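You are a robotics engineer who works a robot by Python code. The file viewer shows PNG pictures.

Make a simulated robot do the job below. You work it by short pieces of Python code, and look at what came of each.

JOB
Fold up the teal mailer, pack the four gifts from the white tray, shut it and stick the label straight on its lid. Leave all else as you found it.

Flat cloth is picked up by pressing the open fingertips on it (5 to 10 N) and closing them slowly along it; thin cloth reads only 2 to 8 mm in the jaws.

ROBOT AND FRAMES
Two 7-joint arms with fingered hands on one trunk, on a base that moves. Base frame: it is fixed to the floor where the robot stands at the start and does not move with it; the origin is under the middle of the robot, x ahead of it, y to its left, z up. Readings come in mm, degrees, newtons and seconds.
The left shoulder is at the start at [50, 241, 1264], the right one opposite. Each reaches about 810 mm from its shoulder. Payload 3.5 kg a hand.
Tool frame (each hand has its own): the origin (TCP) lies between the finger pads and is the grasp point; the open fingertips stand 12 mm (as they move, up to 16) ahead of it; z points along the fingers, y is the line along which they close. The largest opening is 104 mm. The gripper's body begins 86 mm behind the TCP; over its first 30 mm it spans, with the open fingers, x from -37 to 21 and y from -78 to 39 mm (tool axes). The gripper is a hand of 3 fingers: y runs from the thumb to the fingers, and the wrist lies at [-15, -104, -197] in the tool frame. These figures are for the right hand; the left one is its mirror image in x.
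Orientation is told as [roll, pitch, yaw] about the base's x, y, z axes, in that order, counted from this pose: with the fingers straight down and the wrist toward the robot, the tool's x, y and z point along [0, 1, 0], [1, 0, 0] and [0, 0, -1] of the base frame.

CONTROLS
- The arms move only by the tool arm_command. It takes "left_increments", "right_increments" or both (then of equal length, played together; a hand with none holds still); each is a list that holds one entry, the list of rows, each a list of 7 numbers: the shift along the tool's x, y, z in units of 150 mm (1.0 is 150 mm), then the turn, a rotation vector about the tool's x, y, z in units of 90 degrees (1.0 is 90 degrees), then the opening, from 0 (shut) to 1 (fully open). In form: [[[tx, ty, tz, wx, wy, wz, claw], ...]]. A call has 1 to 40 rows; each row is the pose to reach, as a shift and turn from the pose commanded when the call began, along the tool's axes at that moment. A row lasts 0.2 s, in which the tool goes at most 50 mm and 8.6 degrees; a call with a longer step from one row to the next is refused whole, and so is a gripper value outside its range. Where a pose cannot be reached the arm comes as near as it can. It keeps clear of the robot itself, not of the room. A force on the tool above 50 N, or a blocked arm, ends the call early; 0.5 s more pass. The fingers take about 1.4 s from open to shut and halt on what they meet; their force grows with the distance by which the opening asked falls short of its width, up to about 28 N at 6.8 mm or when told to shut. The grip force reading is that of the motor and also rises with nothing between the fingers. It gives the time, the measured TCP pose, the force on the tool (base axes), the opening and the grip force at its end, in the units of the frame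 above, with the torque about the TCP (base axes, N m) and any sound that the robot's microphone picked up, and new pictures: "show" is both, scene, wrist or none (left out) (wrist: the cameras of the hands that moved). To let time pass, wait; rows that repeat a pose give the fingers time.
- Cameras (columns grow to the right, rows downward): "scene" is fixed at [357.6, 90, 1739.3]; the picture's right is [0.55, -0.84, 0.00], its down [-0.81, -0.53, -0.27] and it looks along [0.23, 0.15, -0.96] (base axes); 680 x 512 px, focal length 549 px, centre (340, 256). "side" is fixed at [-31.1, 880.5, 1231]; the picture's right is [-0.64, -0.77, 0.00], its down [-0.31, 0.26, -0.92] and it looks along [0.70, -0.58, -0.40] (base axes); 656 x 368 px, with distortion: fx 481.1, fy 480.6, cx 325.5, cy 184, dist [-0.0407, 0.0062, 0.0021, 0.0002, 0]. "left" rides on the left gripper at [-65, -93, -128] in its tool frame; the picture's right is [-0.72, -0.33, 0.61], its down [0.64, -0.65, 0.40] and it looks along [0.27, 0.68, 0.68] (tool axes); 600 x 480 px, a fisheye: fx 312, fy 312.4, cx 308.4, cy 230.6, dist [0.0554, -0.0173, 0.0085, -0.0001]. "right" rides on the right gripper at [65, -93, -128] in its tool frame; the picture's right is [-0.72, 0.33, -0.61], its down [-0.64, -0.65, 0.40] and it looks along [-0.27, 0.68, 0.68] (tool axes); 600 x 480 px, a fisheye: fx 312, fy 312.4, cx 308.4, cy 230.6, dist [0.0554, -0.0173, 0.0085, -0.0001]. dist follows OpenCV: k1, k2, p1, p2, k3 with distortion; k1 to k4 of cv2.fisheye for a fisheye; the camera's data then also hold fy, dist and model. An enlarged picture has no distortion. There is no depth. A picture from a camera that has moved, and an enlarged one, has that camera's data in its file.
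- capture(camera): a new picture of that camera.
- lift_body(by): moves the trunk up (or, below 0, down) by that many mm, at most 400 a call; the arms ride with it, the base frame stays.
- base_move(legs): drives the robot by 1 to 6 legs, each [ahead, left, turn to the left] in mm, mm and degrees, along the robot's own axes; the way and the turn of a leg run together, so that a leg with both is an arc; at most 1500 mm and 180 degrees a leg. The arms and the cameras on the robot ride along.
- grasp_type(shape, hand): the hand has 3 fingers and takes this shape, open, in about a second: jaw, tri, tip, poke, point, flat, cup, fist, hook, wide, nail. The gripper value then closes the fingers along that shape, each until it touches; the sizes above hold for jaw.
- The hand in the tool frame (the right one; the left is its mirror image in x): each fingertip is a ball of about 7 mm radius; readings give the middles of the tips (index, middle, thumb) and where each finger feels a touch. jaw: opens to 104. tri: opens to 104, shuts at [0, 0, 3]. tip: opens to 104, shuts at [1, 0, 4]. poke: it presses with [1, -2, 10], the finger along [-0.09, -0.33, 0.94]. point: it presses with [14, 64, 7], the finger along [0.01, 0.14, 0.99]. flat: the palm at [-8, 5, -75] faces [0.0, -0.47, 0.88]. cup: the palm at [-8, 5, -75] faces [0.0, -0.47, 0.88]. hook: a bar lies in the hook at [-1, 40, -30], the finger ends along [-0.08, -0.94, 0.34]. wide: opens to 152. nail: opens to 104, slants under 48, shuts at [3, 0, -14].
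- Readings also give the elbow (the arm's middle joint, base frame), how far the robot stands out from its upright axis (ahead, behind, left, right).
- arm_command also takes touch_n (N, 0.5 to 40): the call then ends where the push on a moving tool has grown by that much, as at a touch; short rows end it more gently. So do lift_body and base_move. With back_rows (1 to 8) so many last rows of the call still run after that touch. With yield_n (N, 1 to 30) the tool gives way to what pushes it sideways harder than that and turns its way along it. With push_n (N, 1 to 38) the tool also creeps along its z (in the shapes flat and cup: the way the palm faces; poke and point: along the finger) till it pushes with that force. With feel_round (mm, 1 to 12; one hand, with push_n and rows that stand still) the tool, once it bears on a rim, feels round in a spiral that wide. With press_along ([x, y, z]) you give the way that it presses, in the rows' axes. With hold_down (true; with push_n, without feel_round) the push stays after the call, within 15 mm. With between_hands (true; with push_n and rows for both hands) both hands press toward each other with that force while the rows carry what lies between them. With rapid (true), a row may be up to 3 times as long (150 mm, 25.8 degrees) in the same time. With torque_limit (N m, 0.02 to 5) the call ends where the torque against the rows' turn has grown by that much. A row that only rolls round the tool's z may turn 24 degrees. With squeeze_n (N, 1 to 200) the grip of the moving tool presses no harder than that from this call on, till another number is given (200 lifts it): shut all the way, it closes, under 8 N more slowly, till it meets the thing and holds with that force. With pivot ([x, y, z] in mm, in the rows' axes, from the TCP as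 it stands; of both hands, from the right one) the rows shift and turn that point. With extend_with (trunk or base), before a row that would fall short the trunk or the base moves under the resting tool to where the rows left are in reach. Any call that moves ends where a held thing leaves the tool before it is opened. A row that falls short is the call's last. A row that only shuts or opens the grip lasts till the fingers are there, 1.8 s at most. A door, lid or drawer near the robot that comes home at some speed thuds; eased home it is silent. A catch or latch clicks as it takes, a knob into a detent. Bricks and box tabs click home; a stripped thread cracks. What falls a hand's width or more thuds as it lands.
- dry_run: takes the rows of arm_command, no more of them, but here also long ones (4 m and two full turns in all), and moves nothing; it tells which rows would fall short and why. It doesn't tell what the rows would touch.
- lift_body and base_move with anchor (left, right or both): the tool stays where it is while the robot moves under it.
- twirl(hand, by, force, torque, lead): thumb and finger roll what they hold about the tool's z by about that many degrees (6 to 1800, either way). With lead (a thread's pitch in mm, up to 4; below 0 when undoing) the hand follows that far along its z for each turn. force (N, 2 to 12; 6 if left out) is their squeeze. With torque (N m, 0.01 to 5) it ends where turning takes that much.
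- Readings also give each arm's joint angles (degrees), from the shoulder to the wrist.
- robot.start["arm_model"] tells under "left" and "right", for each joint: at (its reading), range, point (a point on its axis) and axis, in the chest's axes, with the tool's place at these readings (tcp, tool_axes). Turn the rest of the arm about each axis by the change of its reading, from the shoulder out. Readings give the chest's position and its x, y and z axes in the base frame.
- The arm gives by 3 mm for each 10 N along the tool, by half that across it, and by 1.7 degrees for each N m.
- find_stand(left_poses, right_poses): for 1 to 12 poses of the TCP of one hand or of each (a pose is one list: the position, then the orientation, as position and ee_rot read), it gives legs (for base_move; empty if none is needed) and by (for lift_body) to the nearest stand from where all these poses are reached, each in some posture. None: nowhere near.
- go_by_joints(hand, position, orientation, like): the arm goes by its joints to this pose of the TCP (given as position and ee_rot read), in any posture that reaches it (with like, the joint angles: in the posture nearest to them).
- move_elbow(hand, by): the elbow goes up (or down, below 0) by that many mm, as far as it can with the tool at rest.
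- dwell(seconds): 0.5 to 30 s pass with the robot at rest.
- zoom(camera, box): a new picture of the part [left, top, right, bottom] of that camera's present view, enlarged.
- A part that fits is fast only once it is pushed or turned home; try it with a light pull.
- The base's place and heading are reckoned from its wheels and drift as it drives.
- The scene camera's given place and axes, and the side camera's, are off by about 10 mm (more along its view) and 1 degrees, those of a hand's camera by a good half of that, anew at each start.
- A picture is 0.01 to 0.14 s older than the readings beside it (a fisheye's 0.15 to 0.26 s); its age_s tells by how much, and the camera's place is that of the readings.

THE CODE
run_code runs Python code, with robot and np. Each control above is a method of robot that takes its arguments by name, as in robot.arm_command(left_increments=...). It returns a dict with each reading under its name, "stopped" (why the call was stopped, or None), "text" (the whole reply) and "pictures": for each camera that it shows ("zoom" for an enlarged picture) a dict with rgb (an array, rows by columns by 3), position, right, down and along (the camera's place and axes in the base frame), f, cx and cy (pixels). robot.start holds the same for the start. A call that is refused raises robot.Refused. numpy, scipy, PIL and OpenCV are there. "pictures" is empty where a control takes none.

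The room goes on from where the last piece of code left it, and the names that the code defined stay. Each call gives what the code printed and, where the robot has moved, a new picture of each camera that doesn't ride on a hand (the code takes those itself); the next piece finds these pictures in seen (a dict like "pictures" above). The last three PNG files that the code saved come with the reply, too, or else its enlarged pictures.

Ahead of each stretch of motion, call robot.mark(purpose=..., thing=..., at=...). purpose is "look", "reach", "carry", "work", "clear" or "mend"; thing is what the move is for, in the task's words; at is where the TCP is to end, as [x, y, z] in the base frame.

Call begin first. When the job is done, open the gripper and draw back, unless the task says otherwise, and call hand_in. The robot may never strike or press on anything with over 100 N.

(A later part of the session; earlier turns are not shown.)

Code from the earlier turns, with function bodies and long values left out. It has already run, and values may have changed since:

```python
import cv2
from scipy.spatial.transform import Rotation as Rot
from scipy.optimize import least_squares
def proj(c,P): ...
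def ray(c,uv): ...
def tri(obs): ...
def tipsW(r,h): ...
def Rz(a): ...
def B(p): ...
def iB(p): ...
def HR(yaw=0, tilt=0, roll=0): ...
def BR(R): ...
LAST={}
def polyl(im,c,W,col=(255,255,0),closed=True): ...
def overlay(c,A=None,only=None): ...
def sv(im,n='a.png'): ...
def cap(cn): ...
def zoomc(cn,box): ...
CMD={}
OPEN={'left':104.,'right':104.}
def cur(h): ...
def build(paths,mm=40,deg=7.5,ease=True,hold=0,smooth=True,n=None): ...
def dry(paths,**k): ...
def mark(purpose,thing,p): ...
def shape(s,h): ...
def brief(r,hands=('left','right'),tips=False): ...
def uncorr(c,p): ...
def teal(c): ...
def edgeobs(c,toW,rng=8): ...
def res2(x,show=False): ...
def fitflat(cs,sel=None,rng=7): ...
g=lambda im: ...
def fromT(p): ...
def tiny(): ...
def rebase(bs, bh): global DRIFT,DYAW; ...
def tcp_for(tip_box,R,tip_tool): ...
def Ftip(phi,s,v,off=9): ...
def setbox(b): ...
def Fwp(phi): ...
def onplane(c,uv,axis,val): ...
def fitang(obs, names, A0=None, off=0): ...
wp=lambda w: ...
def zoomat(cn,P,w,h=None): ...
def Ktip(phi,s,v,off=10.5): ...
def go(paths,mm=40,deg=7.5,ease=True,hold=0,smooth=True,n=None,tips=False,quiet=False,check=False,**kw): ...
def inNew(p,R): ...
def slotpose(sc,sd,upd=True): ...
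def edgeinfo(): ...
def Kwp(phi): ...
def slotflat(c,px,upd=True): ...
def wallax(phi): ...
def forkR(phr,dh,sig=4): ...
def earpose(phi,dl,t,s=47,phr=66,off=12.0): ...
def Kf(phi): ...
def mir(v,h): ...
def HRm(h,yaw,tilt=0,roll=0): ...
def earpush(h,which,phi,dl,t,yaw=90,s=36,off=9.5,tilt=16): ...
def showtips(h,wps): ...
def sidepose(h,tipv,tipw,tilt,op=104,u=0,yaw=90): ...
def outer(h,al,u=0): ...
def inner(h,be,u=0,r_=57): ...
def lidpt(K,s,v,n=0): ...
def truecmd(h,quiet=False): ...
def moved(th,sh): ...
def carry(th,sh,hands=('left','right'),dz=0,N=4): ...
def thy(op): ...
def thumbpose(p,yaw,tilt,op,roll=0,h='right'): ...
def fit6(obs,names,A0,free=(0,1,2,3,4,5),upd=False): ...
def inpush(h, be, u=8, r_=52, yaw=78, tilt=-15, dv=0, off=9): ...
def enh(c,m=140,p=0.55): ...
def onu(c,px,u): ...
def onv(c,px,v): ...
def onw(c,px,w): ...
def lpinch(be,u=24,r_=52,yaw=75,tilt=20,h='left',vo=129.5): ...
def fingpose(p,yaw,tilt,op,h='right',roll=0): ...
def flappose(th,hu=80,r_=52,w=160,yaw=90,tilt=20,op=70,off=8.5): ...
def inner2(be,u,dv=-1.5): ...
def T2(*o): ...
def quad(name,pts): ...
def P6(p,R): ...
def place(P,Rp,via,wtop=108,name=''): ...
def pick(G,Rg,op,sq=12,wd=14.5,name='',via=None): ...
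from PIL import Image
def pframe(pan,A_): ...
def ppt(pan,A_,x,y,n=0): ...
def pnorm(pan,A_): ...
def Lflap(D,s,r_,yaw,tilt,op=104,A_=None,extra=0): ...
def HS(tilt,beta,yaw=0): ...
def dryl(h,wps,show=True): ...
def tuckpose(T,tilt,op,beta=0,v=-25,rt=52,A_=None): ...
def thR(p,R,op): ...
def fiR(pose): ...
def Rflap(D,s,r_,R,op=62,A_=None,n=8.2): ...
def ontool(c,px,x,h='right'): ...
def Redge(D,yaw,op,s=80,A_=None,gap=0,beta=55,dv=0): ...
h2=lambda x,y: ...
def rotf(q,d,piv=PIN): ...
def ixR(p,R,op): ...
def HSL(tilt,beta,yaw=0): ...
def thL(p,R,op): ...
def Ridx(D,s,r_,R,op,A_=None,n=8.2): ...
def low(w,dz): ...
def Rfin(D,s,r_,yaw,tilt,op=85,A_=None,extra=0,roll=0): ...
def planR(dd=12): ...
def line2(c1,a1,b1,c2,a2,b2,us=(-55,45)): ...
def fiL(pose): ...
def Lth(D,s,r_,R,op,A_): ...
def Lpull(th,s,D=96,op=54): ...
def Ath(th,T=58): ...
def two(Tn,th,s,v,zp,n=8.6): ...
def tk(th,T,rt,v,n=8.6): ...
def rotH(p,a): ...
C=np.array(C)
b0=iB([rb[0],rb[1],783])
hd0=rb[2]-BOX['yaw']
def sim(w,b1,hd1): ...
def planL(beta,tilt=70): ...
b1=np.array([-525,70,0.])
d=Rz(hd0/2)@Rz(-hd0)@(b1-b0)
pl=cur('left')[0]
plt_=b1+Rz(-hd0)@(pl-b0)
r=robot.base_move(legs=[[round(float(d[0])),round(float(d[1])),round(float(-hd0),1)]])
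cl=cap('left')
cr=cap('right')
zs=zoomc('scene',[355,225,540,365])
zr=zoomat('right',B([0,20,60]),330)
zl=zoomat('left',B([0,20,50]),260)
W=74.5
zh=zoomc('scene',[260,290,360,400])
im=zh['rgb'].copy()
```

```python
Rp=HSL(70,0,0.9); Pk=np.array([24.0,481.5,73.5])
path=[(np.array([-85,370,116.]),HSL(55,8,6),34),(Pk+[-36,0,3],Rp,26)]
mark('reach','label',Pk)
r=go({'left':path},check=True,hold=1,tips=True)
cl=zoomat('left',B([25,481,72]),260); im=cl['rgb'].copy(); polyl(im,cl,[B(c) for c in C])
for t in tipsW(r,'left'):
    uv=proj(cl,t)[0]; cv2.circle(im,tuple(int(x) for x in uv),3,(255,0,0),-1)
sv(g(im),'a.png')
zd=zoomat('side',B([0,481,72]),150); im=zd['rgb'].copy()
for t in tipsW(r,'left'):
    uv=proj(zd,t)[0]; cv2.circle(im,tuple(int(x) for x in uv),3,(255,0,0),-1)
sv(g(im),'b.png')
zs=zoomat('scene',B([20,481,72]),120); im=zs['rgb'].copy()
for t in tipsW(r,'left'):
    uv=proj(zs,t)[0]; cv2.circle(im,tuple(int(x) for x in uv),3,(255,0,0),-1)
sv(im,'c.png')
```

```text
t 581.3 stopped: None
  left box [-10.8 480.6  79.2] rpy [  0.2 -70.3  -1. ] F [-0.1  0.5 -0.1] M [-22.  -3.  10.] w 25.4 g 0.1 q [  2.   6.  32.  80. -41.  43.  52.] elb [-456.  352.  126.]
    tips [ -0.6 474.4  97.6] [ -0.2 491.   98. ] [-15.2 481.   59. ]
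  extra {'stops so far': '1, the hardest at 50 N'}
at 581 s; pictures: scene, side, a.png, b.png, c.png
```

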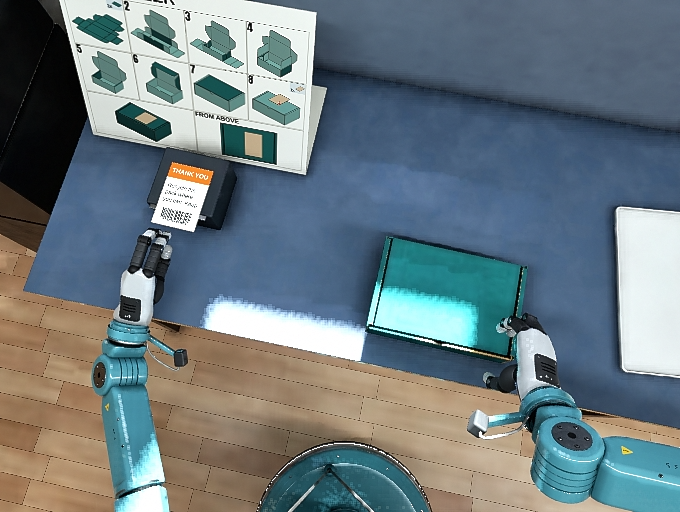

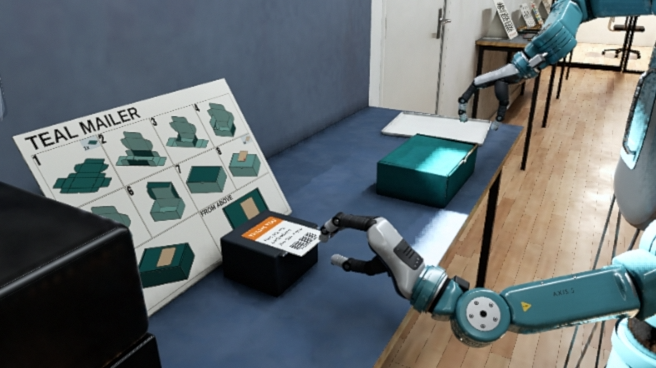

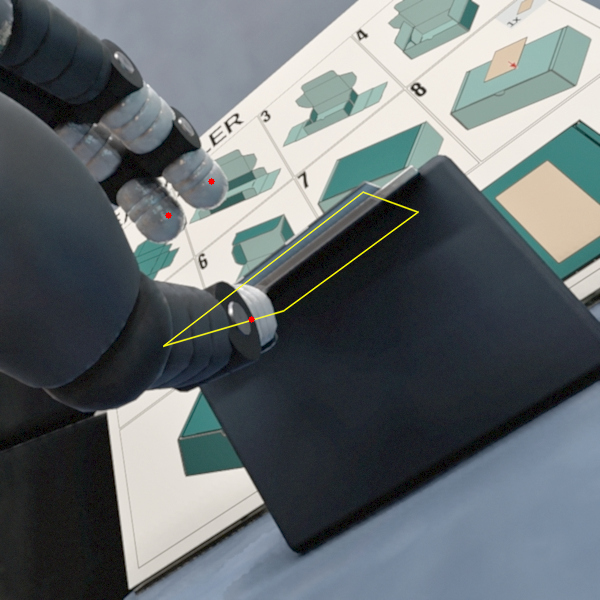

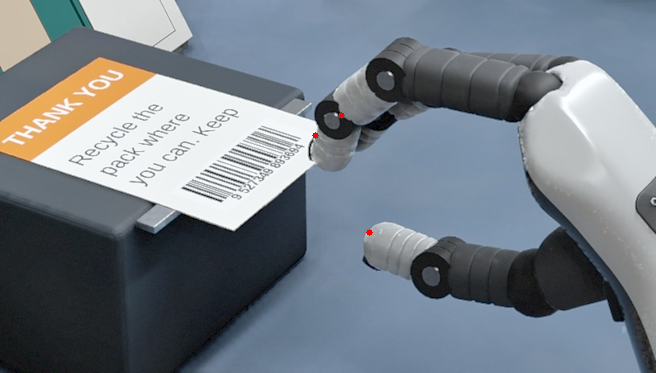

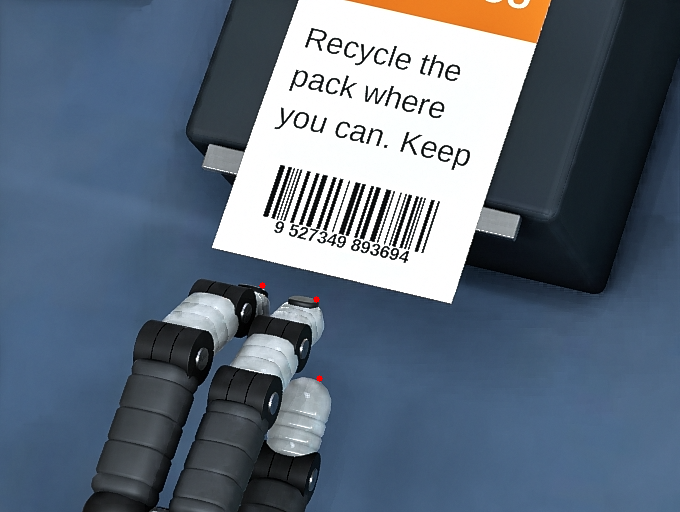

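```python
T_=[iB(t) for t in tipsW(r,'left')]
p,e=tri([(zs,(305,403)),(zd,(386,246))]); print('thumb fixed cams',iB(p).round(1),e,'kin',T_[2].round(1)); off1=T_[2]-iB(p)
pc,Rc=cur('left'); print('cmd',pc, 'nominal thumb from measured TCP',(iB(r['left_position'])+Rc@[0,-20.4,3]).round(1))
print('index scene',onw(zs,(302,319),96).round(1),T_[0].round(1),'middle side',onv(zd,(331,150),T_[1][1]+3).round(1),T_[1].round(1))
cl2=zoomat('left',B([25,450,72]),90); sv(g(cl2['rgb']),'a.png')
print('corner left cam at v=442',onv(cl,(369,182),442).round(1),' bar end at v=428.5',onv(cl,(417,168),428.5).round(1))
print('disp bottom L',onw(cl,(299,553),-3.5).round(1))
```

```text
thumb fixed cams [-23.3 483.7  57.7] [0.1, 0.0] kin [-15.2 481.   59. ]
cmd [-12.  481.5  76.5] nominal thumb from measured TCP [-15.  480.7  59. ]
index scene [ -7.1 477.4  96. ] [ -0.6 474.4  97.6] middle side [ -7.9 494.   96.1] [ -0.2 491.   98. ]
corner left cam at v=442 [ 15.6 442.   73.9]  bar end at v=428.5 [-162.3  428.5   38.3]
disp bottom L [ 85.6 552.1  -3.5]
at 581 s; pictures: a.png
```

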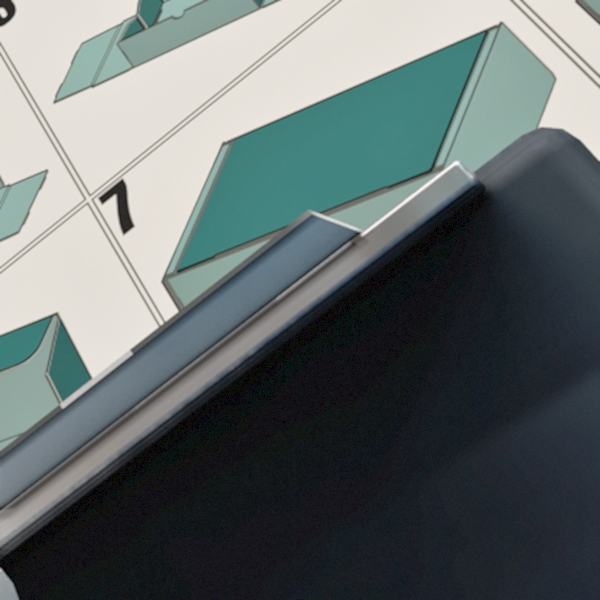

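```python
Rp=HSL(70,0,1.5); Pk=np.array([31.5,479.7,75.4])
r=go({'left':[(Pk+[-0.5,0,-1.2],Rp,24)]},mm=18,check=True,hold=1,tips=True)
err=Pk-iB(r['left_position']); print('err',err)
zd=zoomat('side',B([10,481,72]),110); sv(g(zd['rgb']),'b.png')
zs=zoomat('scene',B([30,481,72]),100); sv(zs['rgb'],'c.png')
cl=zoomat('left',B([30,481,72]),150); sv(g(cl['rgb']),'a.png')
```

```text
t 582.6 stopped: None
  left box [ 30.7 478.2  74.2] rpy [ -0.3 -69.9  -1.3] F [ 0.  -0.5 -0.3] M [-3. -9.  0.] w 24.0 g 0.1 q [  9.   8.  29.  72. -42.  43.  50.] elb [-417.  362.  129.]
    tips [ 41.1 472.7  90.3] [ 41.7 489.6  90.6] [ 26.8 478.   54.1]
  extra {'stops so far': '1, the hardest at 50 N'}
err [0.8 1.5 1.2]
at 583 s; pictures: scene, side, b.png, c.png, a.png
```

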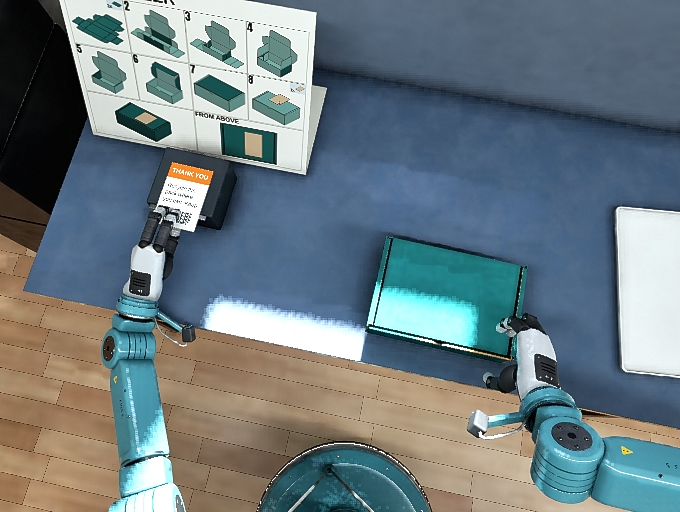

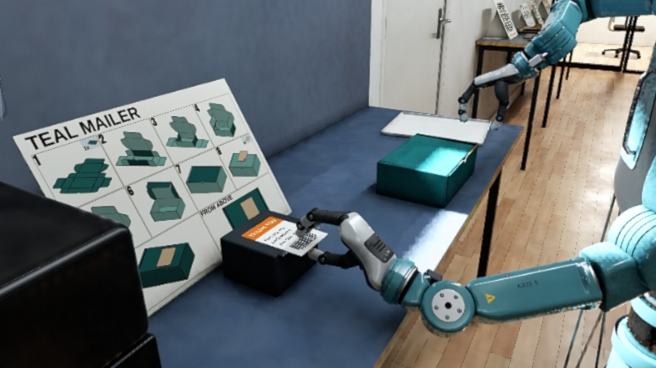

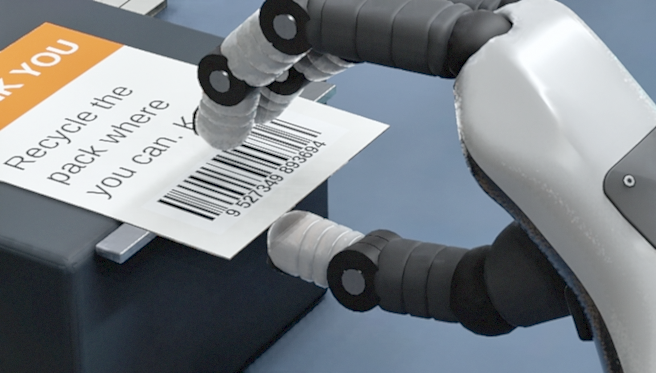

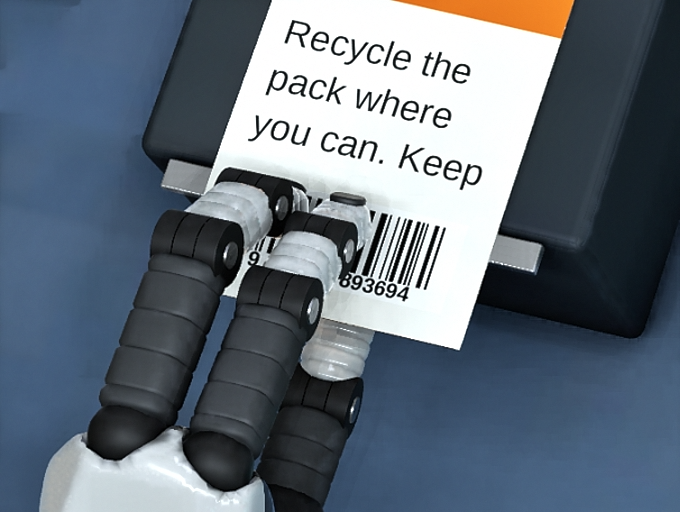

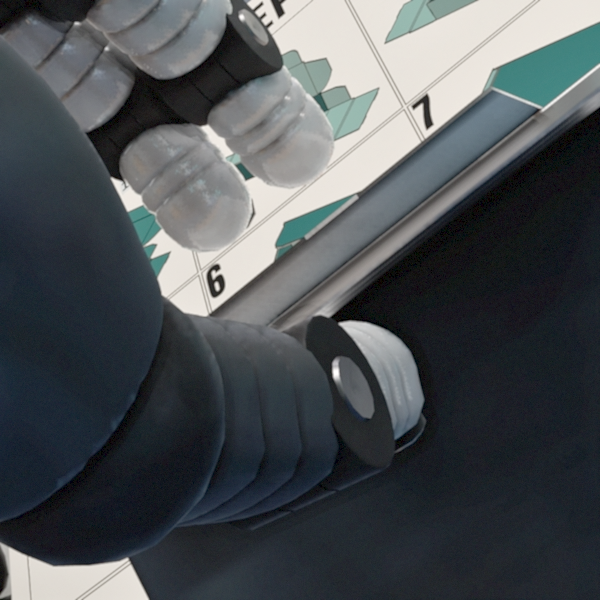

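```python
pl,Rl=cur('left')
r=go({'left':[(pl+[1.0,1.0,1.2],None,0)]},n=1,ease=False,hold=5,squeeze_n=12,tips=True)
zd=zoomat('side',B([40,481,72]),130); sv(g(zd['rgb']),'b.png')
cl=zoomat('left',B([30,481,72]),150); sv(g(cl['rgb']),'a.png')
```

```text
t 584.1 stopped: None
  left box [ 30.3 480.2  76.1] rpy [ -0.4 -69.9  -1.2] F [ 1.4 -0.6  1.8] M [  5. -44. -10.] w 0.0 g 11.4 q [  9.   9.  29.  72. -42.  43.  50.] elb [-417.  359.  132.]
    tips [ 35.5 473.8  78.7] [ 34.7 491.2  79.7] [ 30.  480.   67.9]
  extra {'left_mean force': [-0.31, 0.0, 0.37], 'left_touch': [[-6.1, 0.2, 4.2], [10.7, -0.7, 5.2], [-0.1, -1.7, 0.2]], 'right_mean force': [0.07, -0.09, 0.11], 'stops so far': '1, the hardest at 50 N'}
at 584 s; pictures: scene, side, b.png, a.png
```

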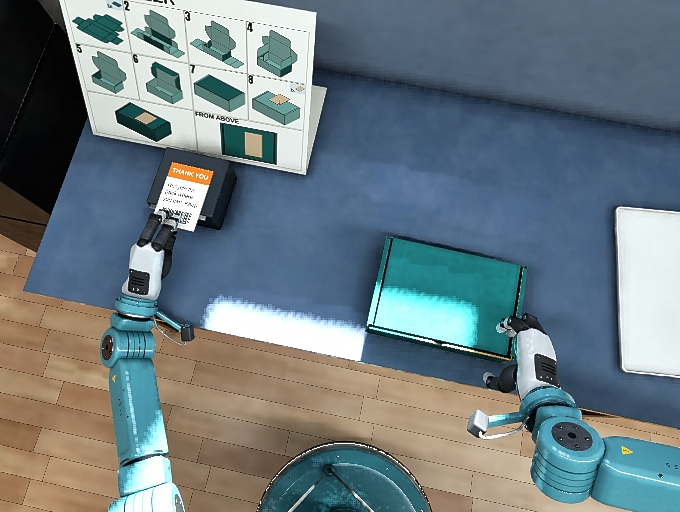

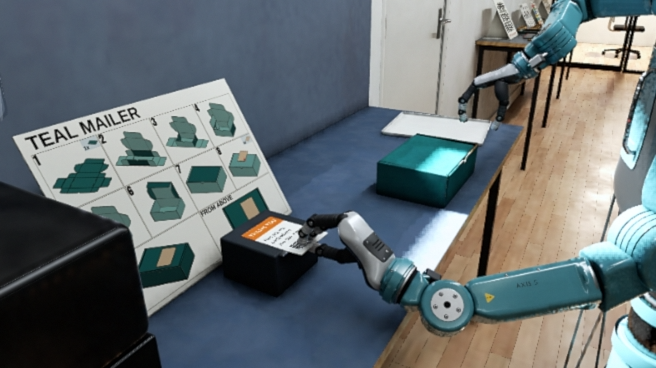

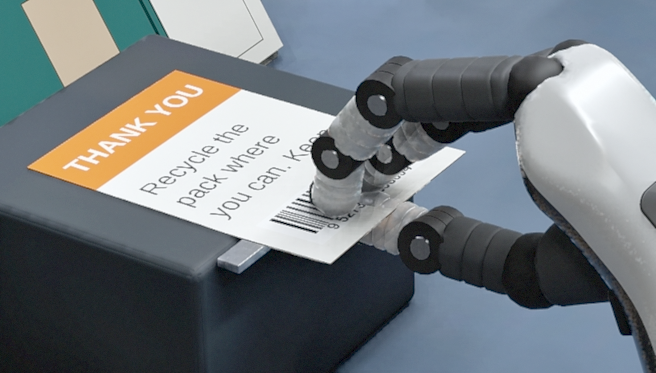

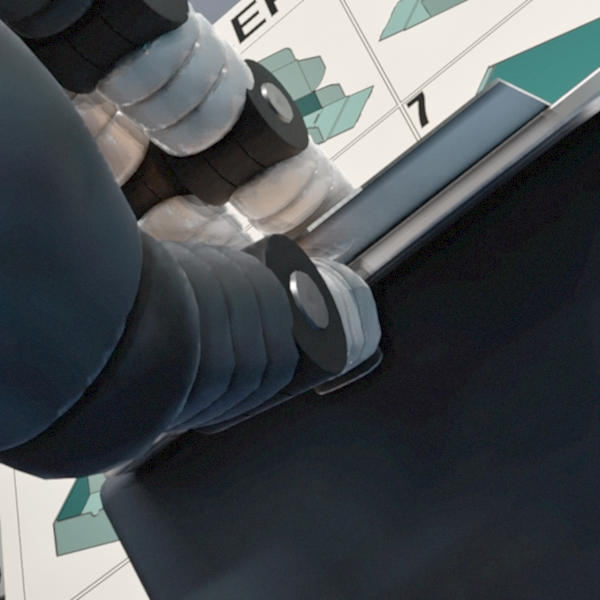

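```python
pl,Rl=cur('left')
mark('carry','label',pl+[-14,0,24])
r=go({'left':[(pl+[-14,0,24],None,0)]},mm=10,check=True,hold=0,touch_n=8,tips=True)
if r['stopped']: CMD['left']=truecmd('left')
zd=zoomat('side',B([50,481,85]),140); sv(g(zd['rgb']),'b.png')
cl=zoomat('left',B([50,481,85]),200); sv(g(cl['rgb']),'a.png')
```

```text
t 586.0 stopped: None
  left box [ 16.9 479.9  97.7] rpy [  0.  -70.2  -1.5] F [ 0.2  0.2 -0.4] M [-10. -28.  50.] w 0.0 g 12.5 q [  5.   9.  28.  81. -42.  38.  54.] elb [-443.  365.  134.]
    tips [ 22.  474.   99.4] [ 21.3 490.9 101.3] [ 16.7 480.1  89.8]
  extra {'left_touch': [[-6.1, -1.5, 4.7], [11.2, -0.5, 2.3], [0.0, -2.0, 1.7]], 'stops so far': '1, the hardest at 50 N'}
at 586 s; pictures: scene, side, b.png, a.png
```

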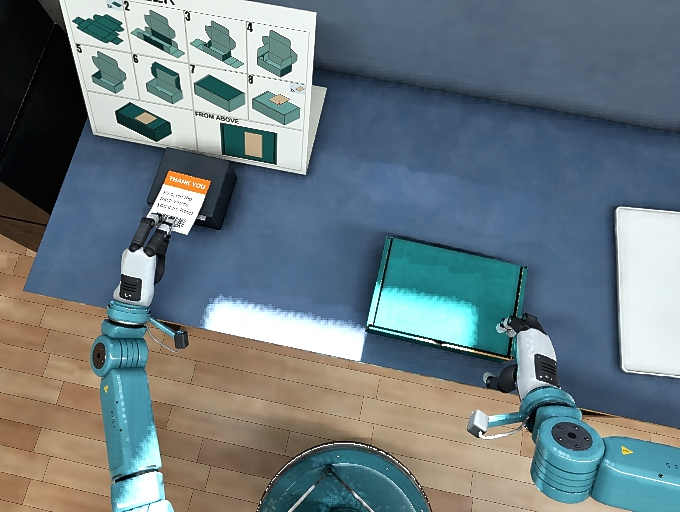

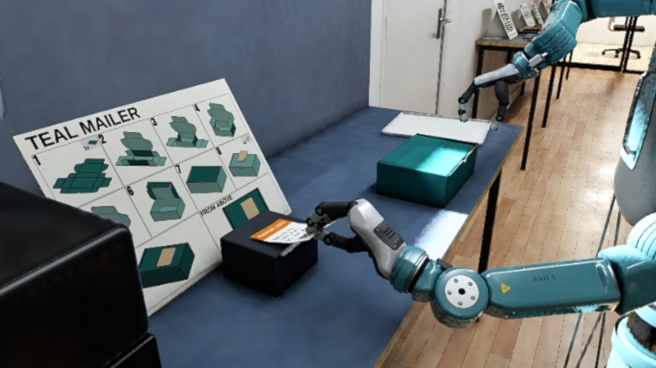

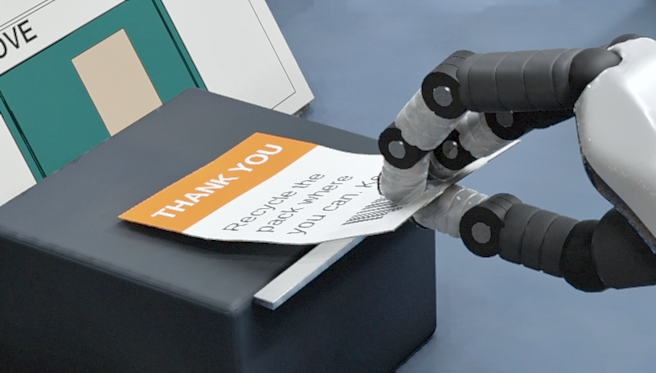

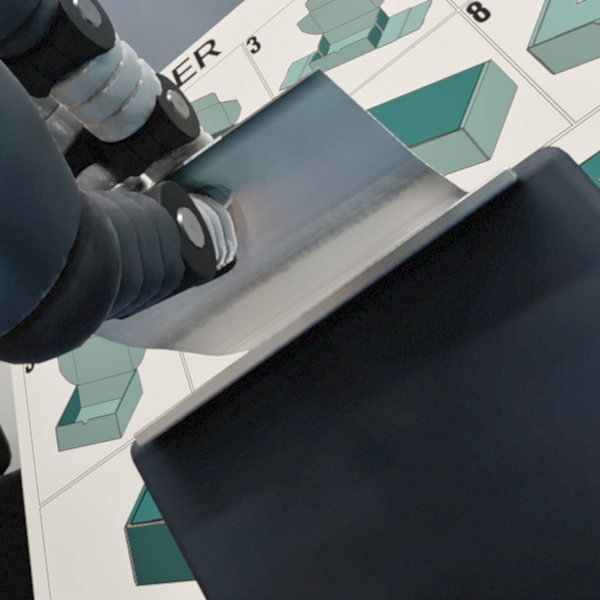

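```python
Rq=HSL(70,0,0.3)
pathL=[(np.array([-5,477,150.]),Rp,0),(np.array([-28,400,177.]),Rp,0),(np.array([-34,-16,180.]),Rq,0)]
Rpr=HR(72,6)
pathR=[(np.array([-20,-115,150.]),HR(30,6),35),(np.array([42,-125,135.]),Rpr,2)]
mark('carry','label',pathL[-1][0])
out,poses=build({'left':pathL},mm=34); n=len(out['left_increments'][0])
pathR2=pathR+[(pathR[-1][0]+[0,0,0.01],Rpr,2)]
oL,PL=build({'left':pathL},mm=34,hold=2); oR,PR=build({'right':pathR})
rowsR=oR['right_increments'][0]; rowsR=rowsR+[rowsR[-1]]*(len(oL['left_increments'][0])-len(rowsR)); print(n,len(rowsR))
kw=dict(left_increments=oL['left_increments'],right_increments=[rowsR])
t=robot.dry_run(**kw)['text'].split('\n')[0]; print(t); assert 'every row' in t
r=robot.arm_command(**kw); brief(r,tips=True)
if not r['stopped']:
    CMD['left']=(B(pathL[-1][0]),BR(Rq)); CMD['right']=(B(pathR[-1][0]),BR(Rpr)); OPEN['right']=2.
zd=zoomat('side',B([0,-16,130]),130); sv(g(zd['rgb']),'b.png')
zs=zoomc('scene',[355,215,555,365]); sv(zs['rgb'],'c.png')
cr=zoomat('right',B([0,-16,130]),330); sv(g(cr['rgb']),'a.png')
```

```text
18 20
every row is in reach
t 593.6 stopped: None
  left box [-33.4 -18.2 178.6] rpy [ -0.3 -69.8  -0.2] F [ 0.1 -0.7 -0.6] M [-22.  -3.  20.] w 0.0 g 11.7 q [ 29.  -2. -74.  88.  94.  74. -91.] elb [-335.  267.  148.]
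    tips [-28.9 -24.  178.8] [-29.2  -7.1 182.2] [-33.7 -18.  170.7]
  right box [  42.1 -123.8  133.7] rpy [ 0.  -6.1 72.1] F [ 0.4  0.2 -0.5] M [-12.  26.  20.] w 0.0 g 15.9 q [  92.   43. -103.   75.  129.  -45.  -61.] elb [-225. -366.  400.]
    tips [  36.9 -119.   130.3] [  52.5 -124.8  131.1] [  42.1 -126.3  130.4]
  extra {'left_mean force': [0.16, 0.07, -0.28], 'left_touch': [[-4.8, -2.2, 2.5], [10.9, -0.2, 2.8], [-1.7, -2.1, 3.1]], 'right_mean force': [0.08, 0.27, -0.09], 'stops so far': '1, the hardest at 50 N'}
at 595 s; pictures: scene, side, b.png, c.png, a.png
```

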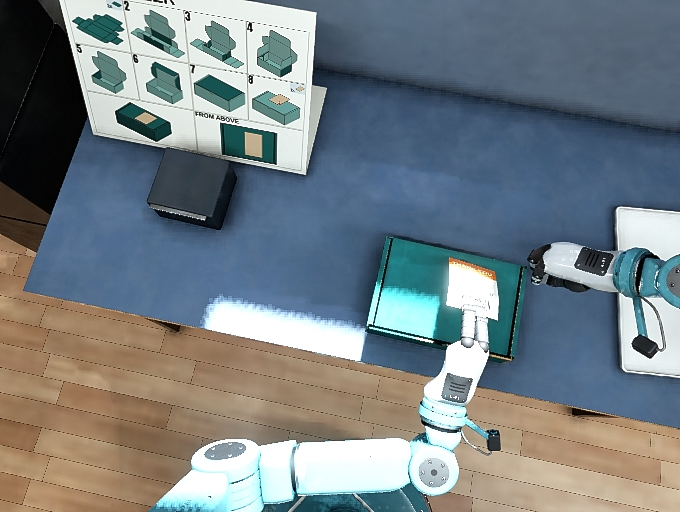

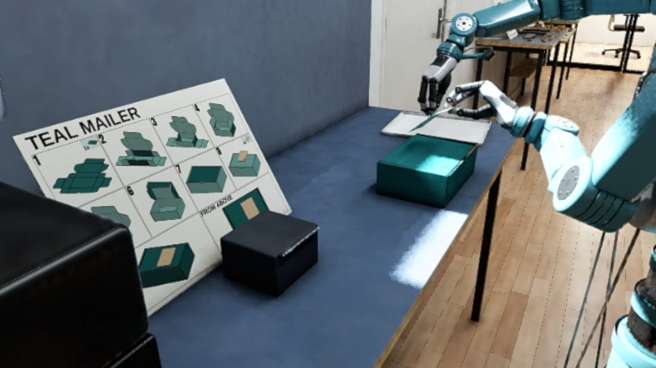

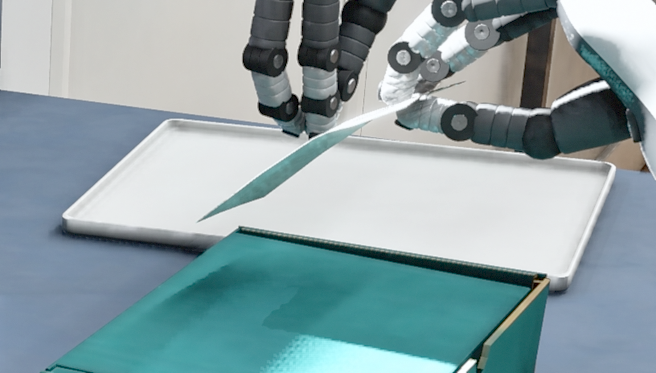

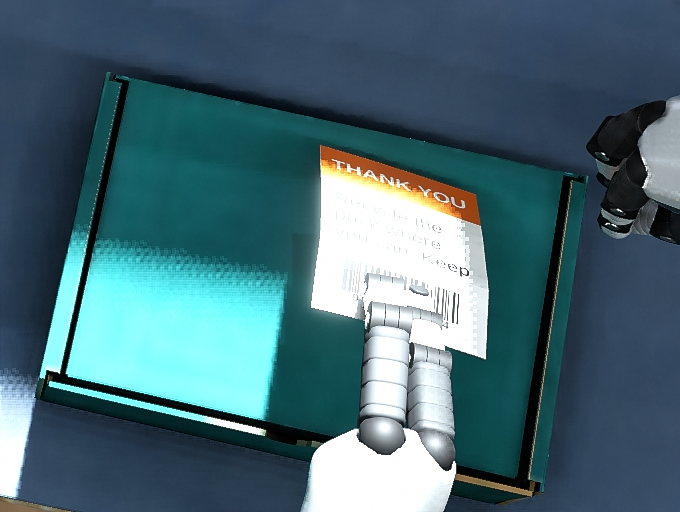

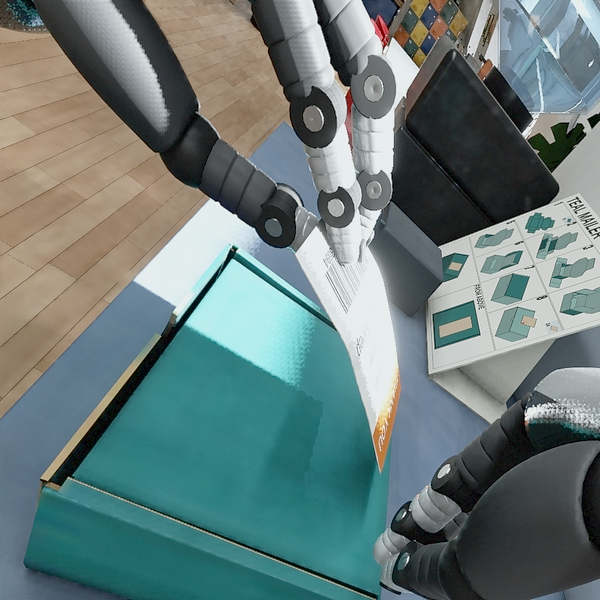

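```python
def T3(*o):
    p,e=tri(list(o)); return iB(p).round(1),e
print('far left ',T3((zs,(320,145)),(zd,(197,222))),T3((zs,(320,145)),(cr,(399,371))))
print('far right',T3((zs,(476,194)),(zd,(263,197))),T3((zs,(476,194)),(cr,(381,472))))
print('near left',T3((zs,(311,308)),(zd,(421,97))))
print('near right',T3((zs,(486,359)),(zd,(465,81))),T3((zs,(486,359)),(cr,(296,248))))
cl=zoomat('left',B([0,-16,150]),260); sv(g(cl['rgb']),'a.png')
zd2=zoomat('side',B([0,-16,150]),90); sv(zd2['rgb'],'b.png')
zs2=zoomat('scene',B([0,-16,150]),100); sv(zs2['rgb'],'c.png')
```

```text
far left  (array([ 49.5,  20.4, 118.4]), [0.5, 0.5]) (array([ 46.6,  21.5, 124.9]), [1.3, 1.3])
far right (array([ 44.9, -55.6, 110.6]), [0.1, 0.1]) (array([ 45.9, -56. , 110.5]), [0.9, 0.9])
near left (array([-45.1,  21.2, 188.9]), [2.4, 2.4])
near right (array([-45.6, -55. , 178.4]), [0.1, 0.1]) (array([-44.9, -54.9, 179.5]), [0.9, 0.9])
at 596 s; pictures: a.png, b.png, c.png
```

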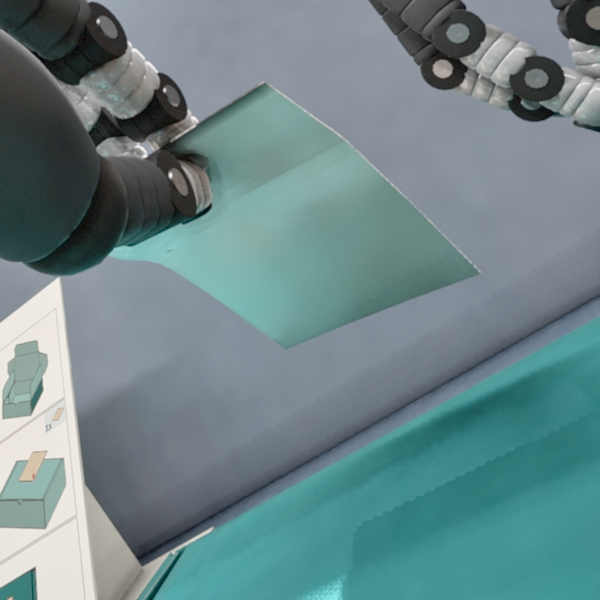

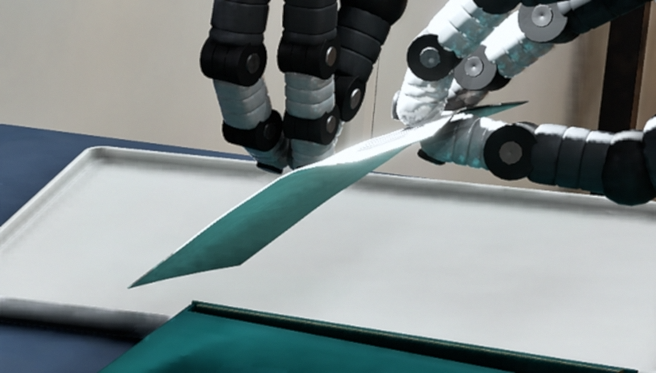

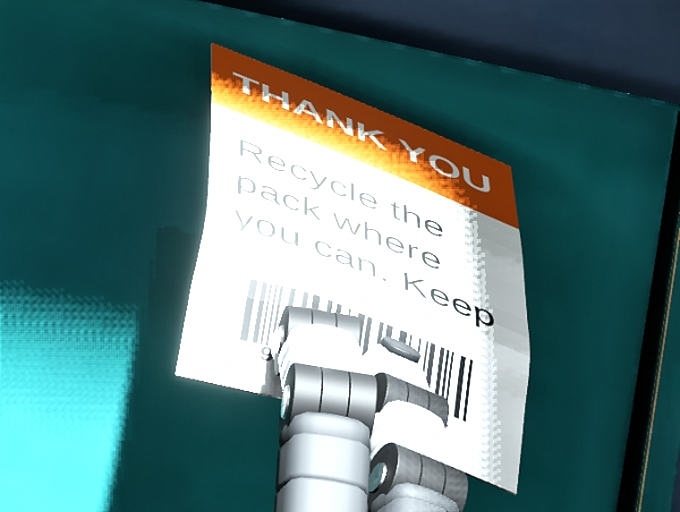

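```python
def labpts(x):
    R=Rot.from_rotvec(np.radians(x[3:6])).as_matrix(); p=np.array(x[:3]); out={}
    d=lambda a:R@np.array([np.cos(np.radians(a)),0,-np.sin(np.radians(a))]); e=R[:,1]
    P=[p,p+38*d(0)]; P.append(P[-1]+38*d(x[6])); P.append(P[-1]+38*d(x[6]+x[7]))
    for i,q in enumerate(P): out['L%d'%i]=q+38*e; out['R%d'%i]=q-38*e
    return out,e
def fitlab(obs,x0):
    def f(x):
        P,e=labpts(x); r=[]
        for c,px,k in obs:
            o,d=ray(c,px); r+=list(np.cross(B(P[k])-o,d))
        return np.r_[r,0.02*(x[7]-4)]
    s=least_squares(f,x0); P,e=labpts(s.x)
    print('x',s.x.round(1),'rms',np.sqrt((s.fun**2).mean()).round(2),'roll',np.degrees(np.arcsin(e[2])).round(1),'yaw',np.degrees(np.arctan2(-e[0],e[1])).round(1),'far mid',((P['L3']+P['R3'])/2).round(1)); return s.x
oS=[(zs2,(175,376),'L0'),(zs2,(208,215),'L1'),(zs2,(211,42),'L3'),(zs2,(517,493),'R0'),(zs2,(529,352),'R1'),(zs2,(511,165),'R3')]
oD=[(zd2,(129,288),'L3'),(zd2,(240,265),'R3'),(zd2,(528,102),'R0')]
oL=[(cl,(265,83),'R0'),(cl,(349,144),'R1'),(cl,(480,271),'R3'),(cl,(286,348),'L3'),(cl,(163,264),'L1')]
oR_=[(cr,(381,472),'R3'),(cr,(296,248),'R0')]
x0=[-45,-17,182,6,25,0,18,4]
xs=fitlab(oS+oD,x0); xl=fitlab(oL,x0); xa=fitlab(oS+oD+oL+oR_,x0)
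```

```text
x [-44.  -17.  179.8   8.6  20.7  -6.2  22.1   0.5] rms 0.7 roll 7.3 yaw -7.6 far mid [ 46.8 -20.7 114.2]
x [-31.2 -15.5 183.3   8.9  32.9  -8.5 -17.9  60.2] rms 0.59 roll 6.0 yaw -10.5 far mid [ 46.4 -22.7 115.5]
x [-42.1 -17.2 180.    7.8  26.3  -5.9   0.7  26.9] rms 1.46 roll 6.1 yaw -7.5 far mid [ 47.8 -22.  114.7]
at 596 s; pictures: none, as the robot has not moved
```

```python
FL_=T3((zs2,(211,42)),(zd2,(129,288))); FR_=T3((zs2,(511,165)),(zd2,(240,265))); NR_=T3((zs2,(517,493)),(zd2,(528,102)))
print(FL_,FR_,NR_)
print('with left cam',T3((zs2,(211,42)),(cl,(286,348))),T3((zs2,(511,165)),(cl,(480,271))),T3((zs2,(517,493)),(cl,(265,83))),'hinge R',T3((zs2,(529,352)),(cl,(349,144))))
print('side+left',T3((zd2,(129,288)),(cl,(286,348))),T3((zd2,(240,265)),(cl,(480,271))))
e=FL_[0]-FR_[0]; print(e,np.linalg.norm(e),'roll',np.degrees(np.arcsin(e[2]/np.linalg.norm(e))),'yaw',np.degrees(np.arctan2(-e[0],e[1])))
# near-left corner: on the scene ray, 76 mm from the near-right one / parallel to the far edge
for W_ in (183,186,189): p=onw(zs2,(175,376),W_); print(p.round(1),(p-NR_[0]).round(1),np.linalg.norm(p-NR_[0]).round(1))
```

```text
(array([ 52.3,  16.3, 119.2]), [0.6, 0.5]) (array([ 41.8, -58.5, 108.3]), [0.5, 0.4]) (array([-48.5, -55. , 175.5]), [0.3, 0.3])
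with left cam (array([ 53.1,  15.4, 120.2]), [1.2, 1.2]) (array([ 41.8, -58.7, 110.2]), [0.6, 0.6]) (array([-48.4, -54.5, 176.4]), [0.3, 0.3]) hinge R (array([-13.5, -57.2, 158.7]), [0.1, 0.1])
side+left (array([ 52.6,  14.4, 119.5]), [1.1, 1.1]) (array([ 41.5, -58.9, 109.3]), [1.2, 1.2])
[10.5 74.8 10.9] 76.31579128856622 roll 8.211499488088036 yaw -7.990644637854781
[-41.1  20.4 183. ] [ 7.4 75.4  7.5] 76.1
[-41.8  20.8 186. ] [ 6.7 75.8 10.5] 76.8
[-42.5  21.2 189. ] [ 6.  76.2 13.5] 77.7
at 596 s; pictures: none, as the robot has not moved
```

```python
ims=[]
for k in range(4):
    z=zoomat('scene',B([0,-16,150]),100); ims.append(z)
from PIL import Image
im=np.vstack([np.hstack([ims[0]['rgb'],ims[1]['rgb']]),np.hstack([ims[2]['rgb'],ims[3]['rgb']])]); sv(im,'a.png')
def orange(z):
    a=z['rgb'].astype(int); m=((a[...,0]>110)&(a[...,0]-a[...,2]>80)&(a[...,0]-a[...,1]>50)).astype(np.uint8)
    ys,xs=np.nonzero(m); i=np.argmin(xs+ys*1.5); j=np.argmax(xs*1.0-ys*0.5); return (xs[i],ys[i]),(xs[j],ys[j])
for z in [zs2]+ims: print(orange(z))
zd3=zoomat('side',B([0,-16,150]),90); sv(zd3['rgb'],'b.png')
```

```text
((np.int64(213), np.int64(44)), (np.int64(509), np.int64(167)))
((np.int64(213), np.int64(44)), (np.int64(509), np.int64(167)))
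((np.int64(213), np.int64(44)), (np.int64(509), np.int64(167)))
((np.int64(213), np.int64(44)), (np.int64(509), np.int64(167)))
((np.int64(213), np.int64(44)), (np.int64(509), np.int64(167)))
at 596 s; pictures: a.png, b.png
```

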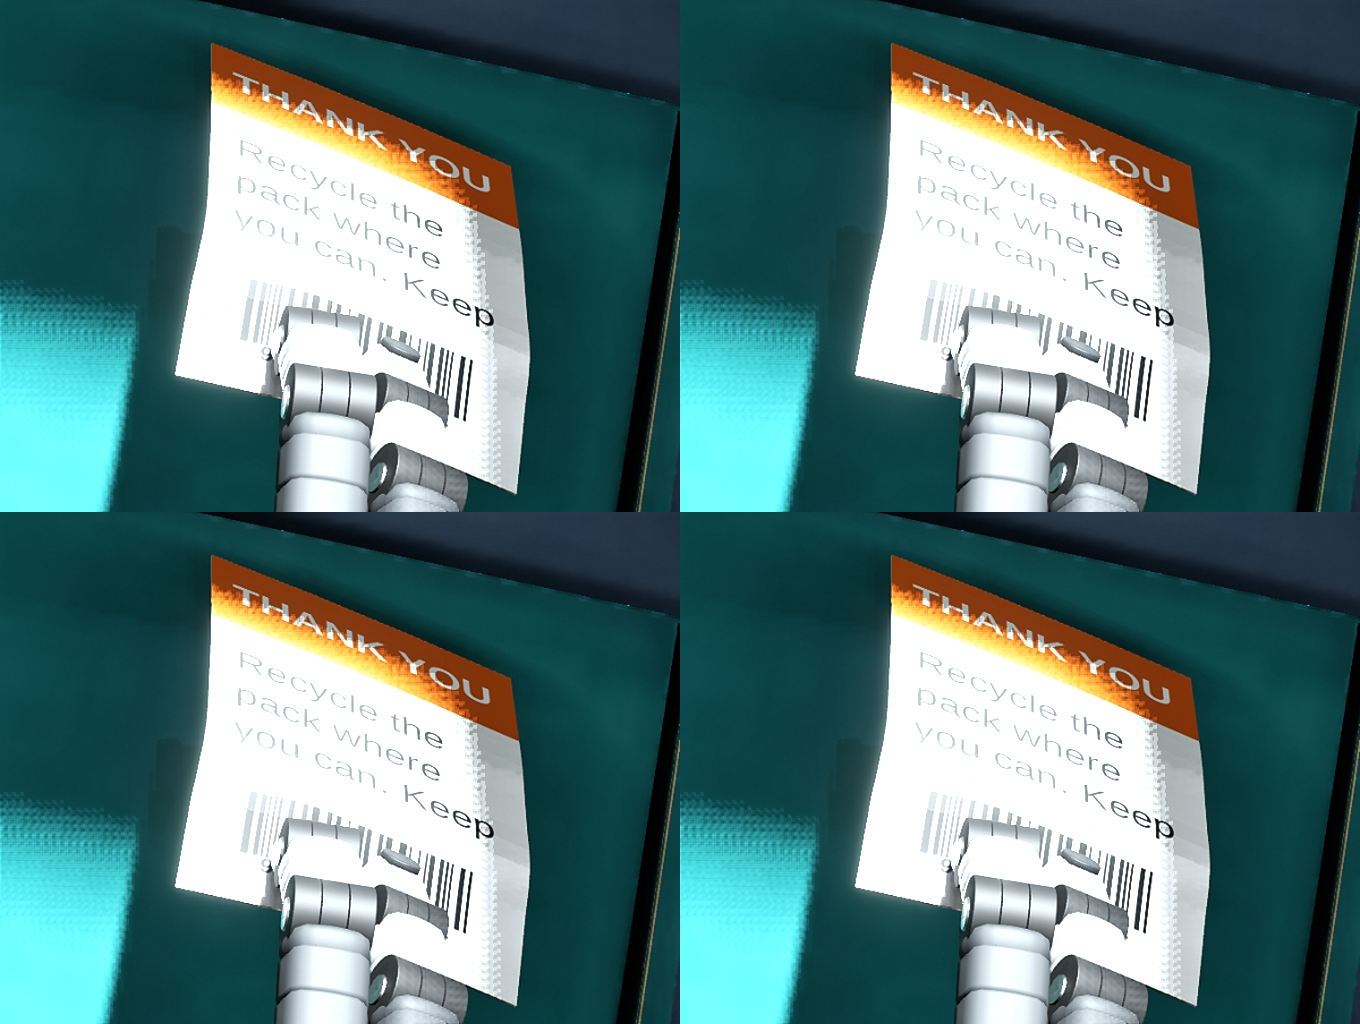

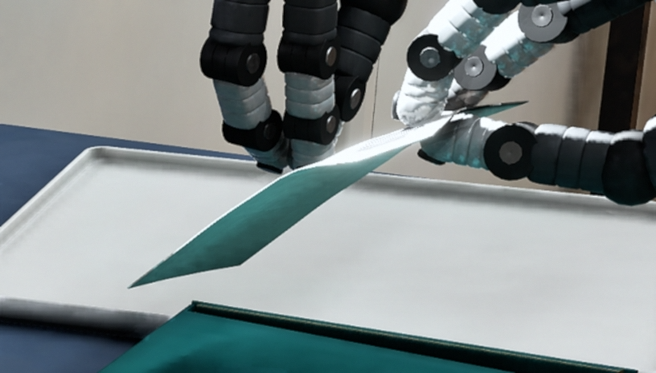

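```python
for k in range(2):
    r=robot.dwell(seconds=1.0); brief(r,['left'],True)
    z=zoomat('scene',B([0,-16,150]),100); print(orange(z))
sv(z['rgb'],'a.png'); zs2=z
zd2=zoomat('side',B([0,-16,150]),90); sv(zd2['rgb'],'b.png')
cl=zoomat('left',B([0,-16,150]),260); sv(g(cl['rgb']),'c.png')
```

```text
t 596.6 stopped: None
  left box [-33.5 -18.  178.5] rpy [ -0.3 -69.8  -0.2] F [0.3 0.4 0.2] M [-19.   7. -10.] w 0.0 g 12.8 q [ 29.  -2. -74.  88.  94.  74. -91.] elb [-335.  267.  148.]
    tips [-30.6 -26.2 178.4] [-27.6  -6.2 181.8] [-34.2 -18.3 170.6]
  extra {'left_mean force': [0.09, 0.02, 0.18], 'left_touch': [[-7.3, -2.9, 2.9], [10.0, 0.7, 2.8], [-1.7, -4.3, 3.4]], 'right_mean force': [-0.01, 0.07, 0.05], 'stops so far': '1, the hardest at 50 N'}
((np.int64(213), np.int64(44)), (np.int64(509), np.int64(167)))
t 597.6 stopped: None
  left box [-33.5 -18.  178.5] rpy [ -0.3 -69.8  -0.2] F [-0.8  0.2  0.6] M [-6. 13. 10.] w 0.0 g 12.1 q [ 29.  -2. -74.  88.  94.  74. -91.] elb [-335.  267.  148.]
    tips [-30.1 -24.8 178.8] [-29.2  -7.6 181.1] [-34.2 -18.3 170.6]
  extra {'left_mean force': [0.05, 0.08, -0.2], 'left_touch': [[-6.5, -3.0, 3.6], [11.1, 0.1, 3.3], [-2.3, -2.8, 3.3]], 'right_mean force': [-0.17, -0.15, -0.34], 'stops so far': '1, the hardest at 50 N'}
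((np.int64(205), np.int64(46)), (np.int64(509), np.int64(156)))
at 599 s; pictures: scene, side, a.png, b.png, c.png
```

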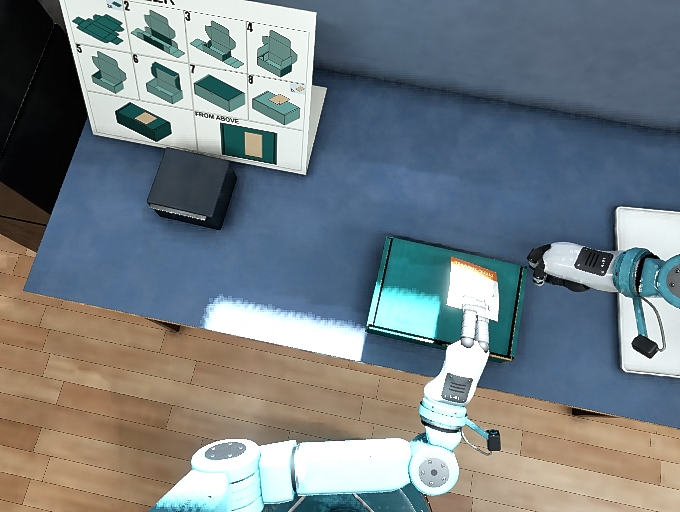

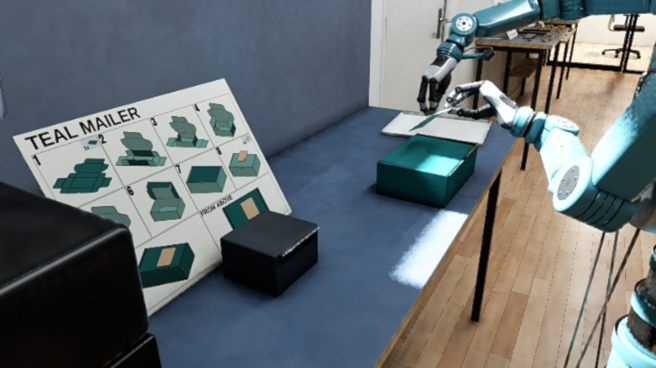

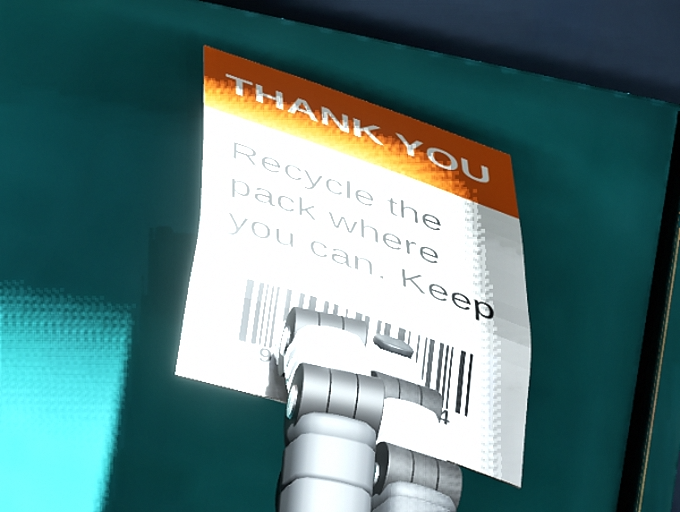

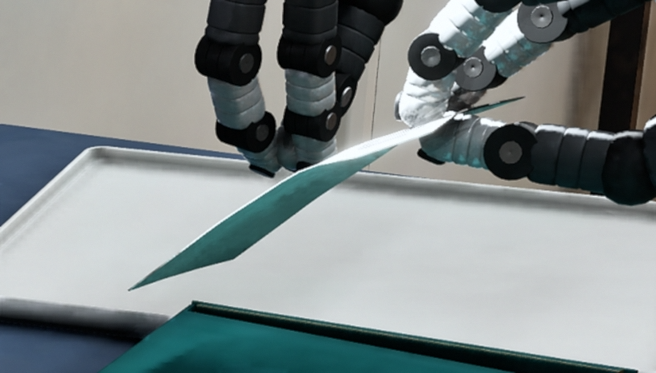

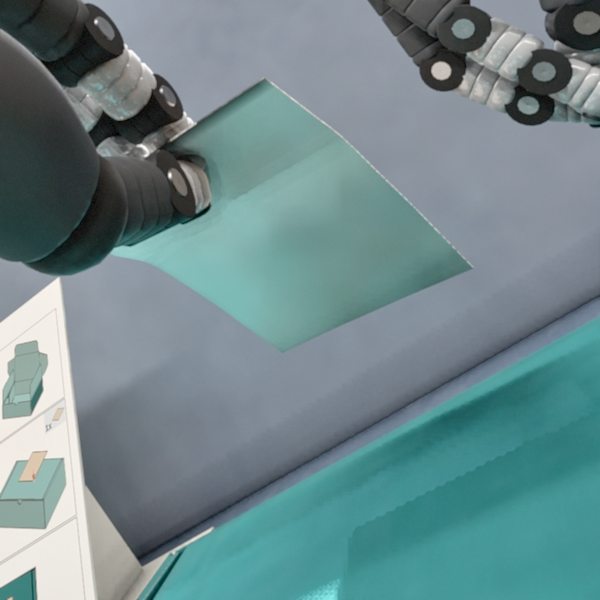

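```python
def faredge(z):
    a=z['rgb'].astype(float); m=((a[...,0]>100)&(a[...,0]-a[...,2]>70)&(a[...,0]-a[...,1]>40))
    cols=np.nonzero(m.sum(0)>4)[0]; cols=cols[12:-20]; ys=np.array([np.argmax(m[:,c]) for c in cols]); k=np.polyfit(cols,ys,1)
    return round(float(np.degrees(np.arctan(k[0]))),1),int(cols[0]-12),int(cols[-1]+20),round(float(np.polyval(k,cols.mean())),1)
print(faredge(ims[0]),faredge(zs2))
for k in range(6):
    r=robot.dwell(seconds=0.5); z=zoomat('scene',B([0,-16,150]),100); print(r['clock'],faredge(z),r['left_grasp_force'],np.round(r['left_fingertips'],1).tolist())
LAST['r']=r
```

```text
(22.5, 211, 517, 103.2) (19.8, 204, 517, 99.0)
601.4 (18.5, 198, 514, 97.9) 12.0 [[-4.7, 1.5, 4.6], [10.6, 5.2, 4.4], [-1.4, -6.7, 2.1]]
602.2 (18.5, 198, 514, 97.9) 12.0 [[-4.7, 1.5, 4.6], [10.6, 5.2, 4.4], [-1.4, -6.7, 2.1]]
603.1 (18.5, 198, 514, 97.9) 11.8 [[-4.7, 1.5, 4.6], [10.6, 5.2, 4.4], [-1.4, -6.7, 2.1]]
603.9 (18.5, 198, 514, 98.0) 11.8 [[-4.7, 1.5, 4.6], [10.6, 5.2, 4.4], [-1.4, -6.7, 2.1]]
604.8 (18.5, 198, 514, 97.9) 12.0 [[-4.7, 1.5, 4.6], [10.6, 5.2, 4.4], [-1.4, -6.7, 2.1]]
605.6 (18.1, 194, 511, 96.3) 12.3 [[-4.7, 1.5, 4.6], [10.6, 5.2, 4.4], [-1.4, -6.7, 2.1]]
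at 606 s; pictures: scene, side, 1708_zoom.png, 1711_zoom.png, 1714_zoom.png
```

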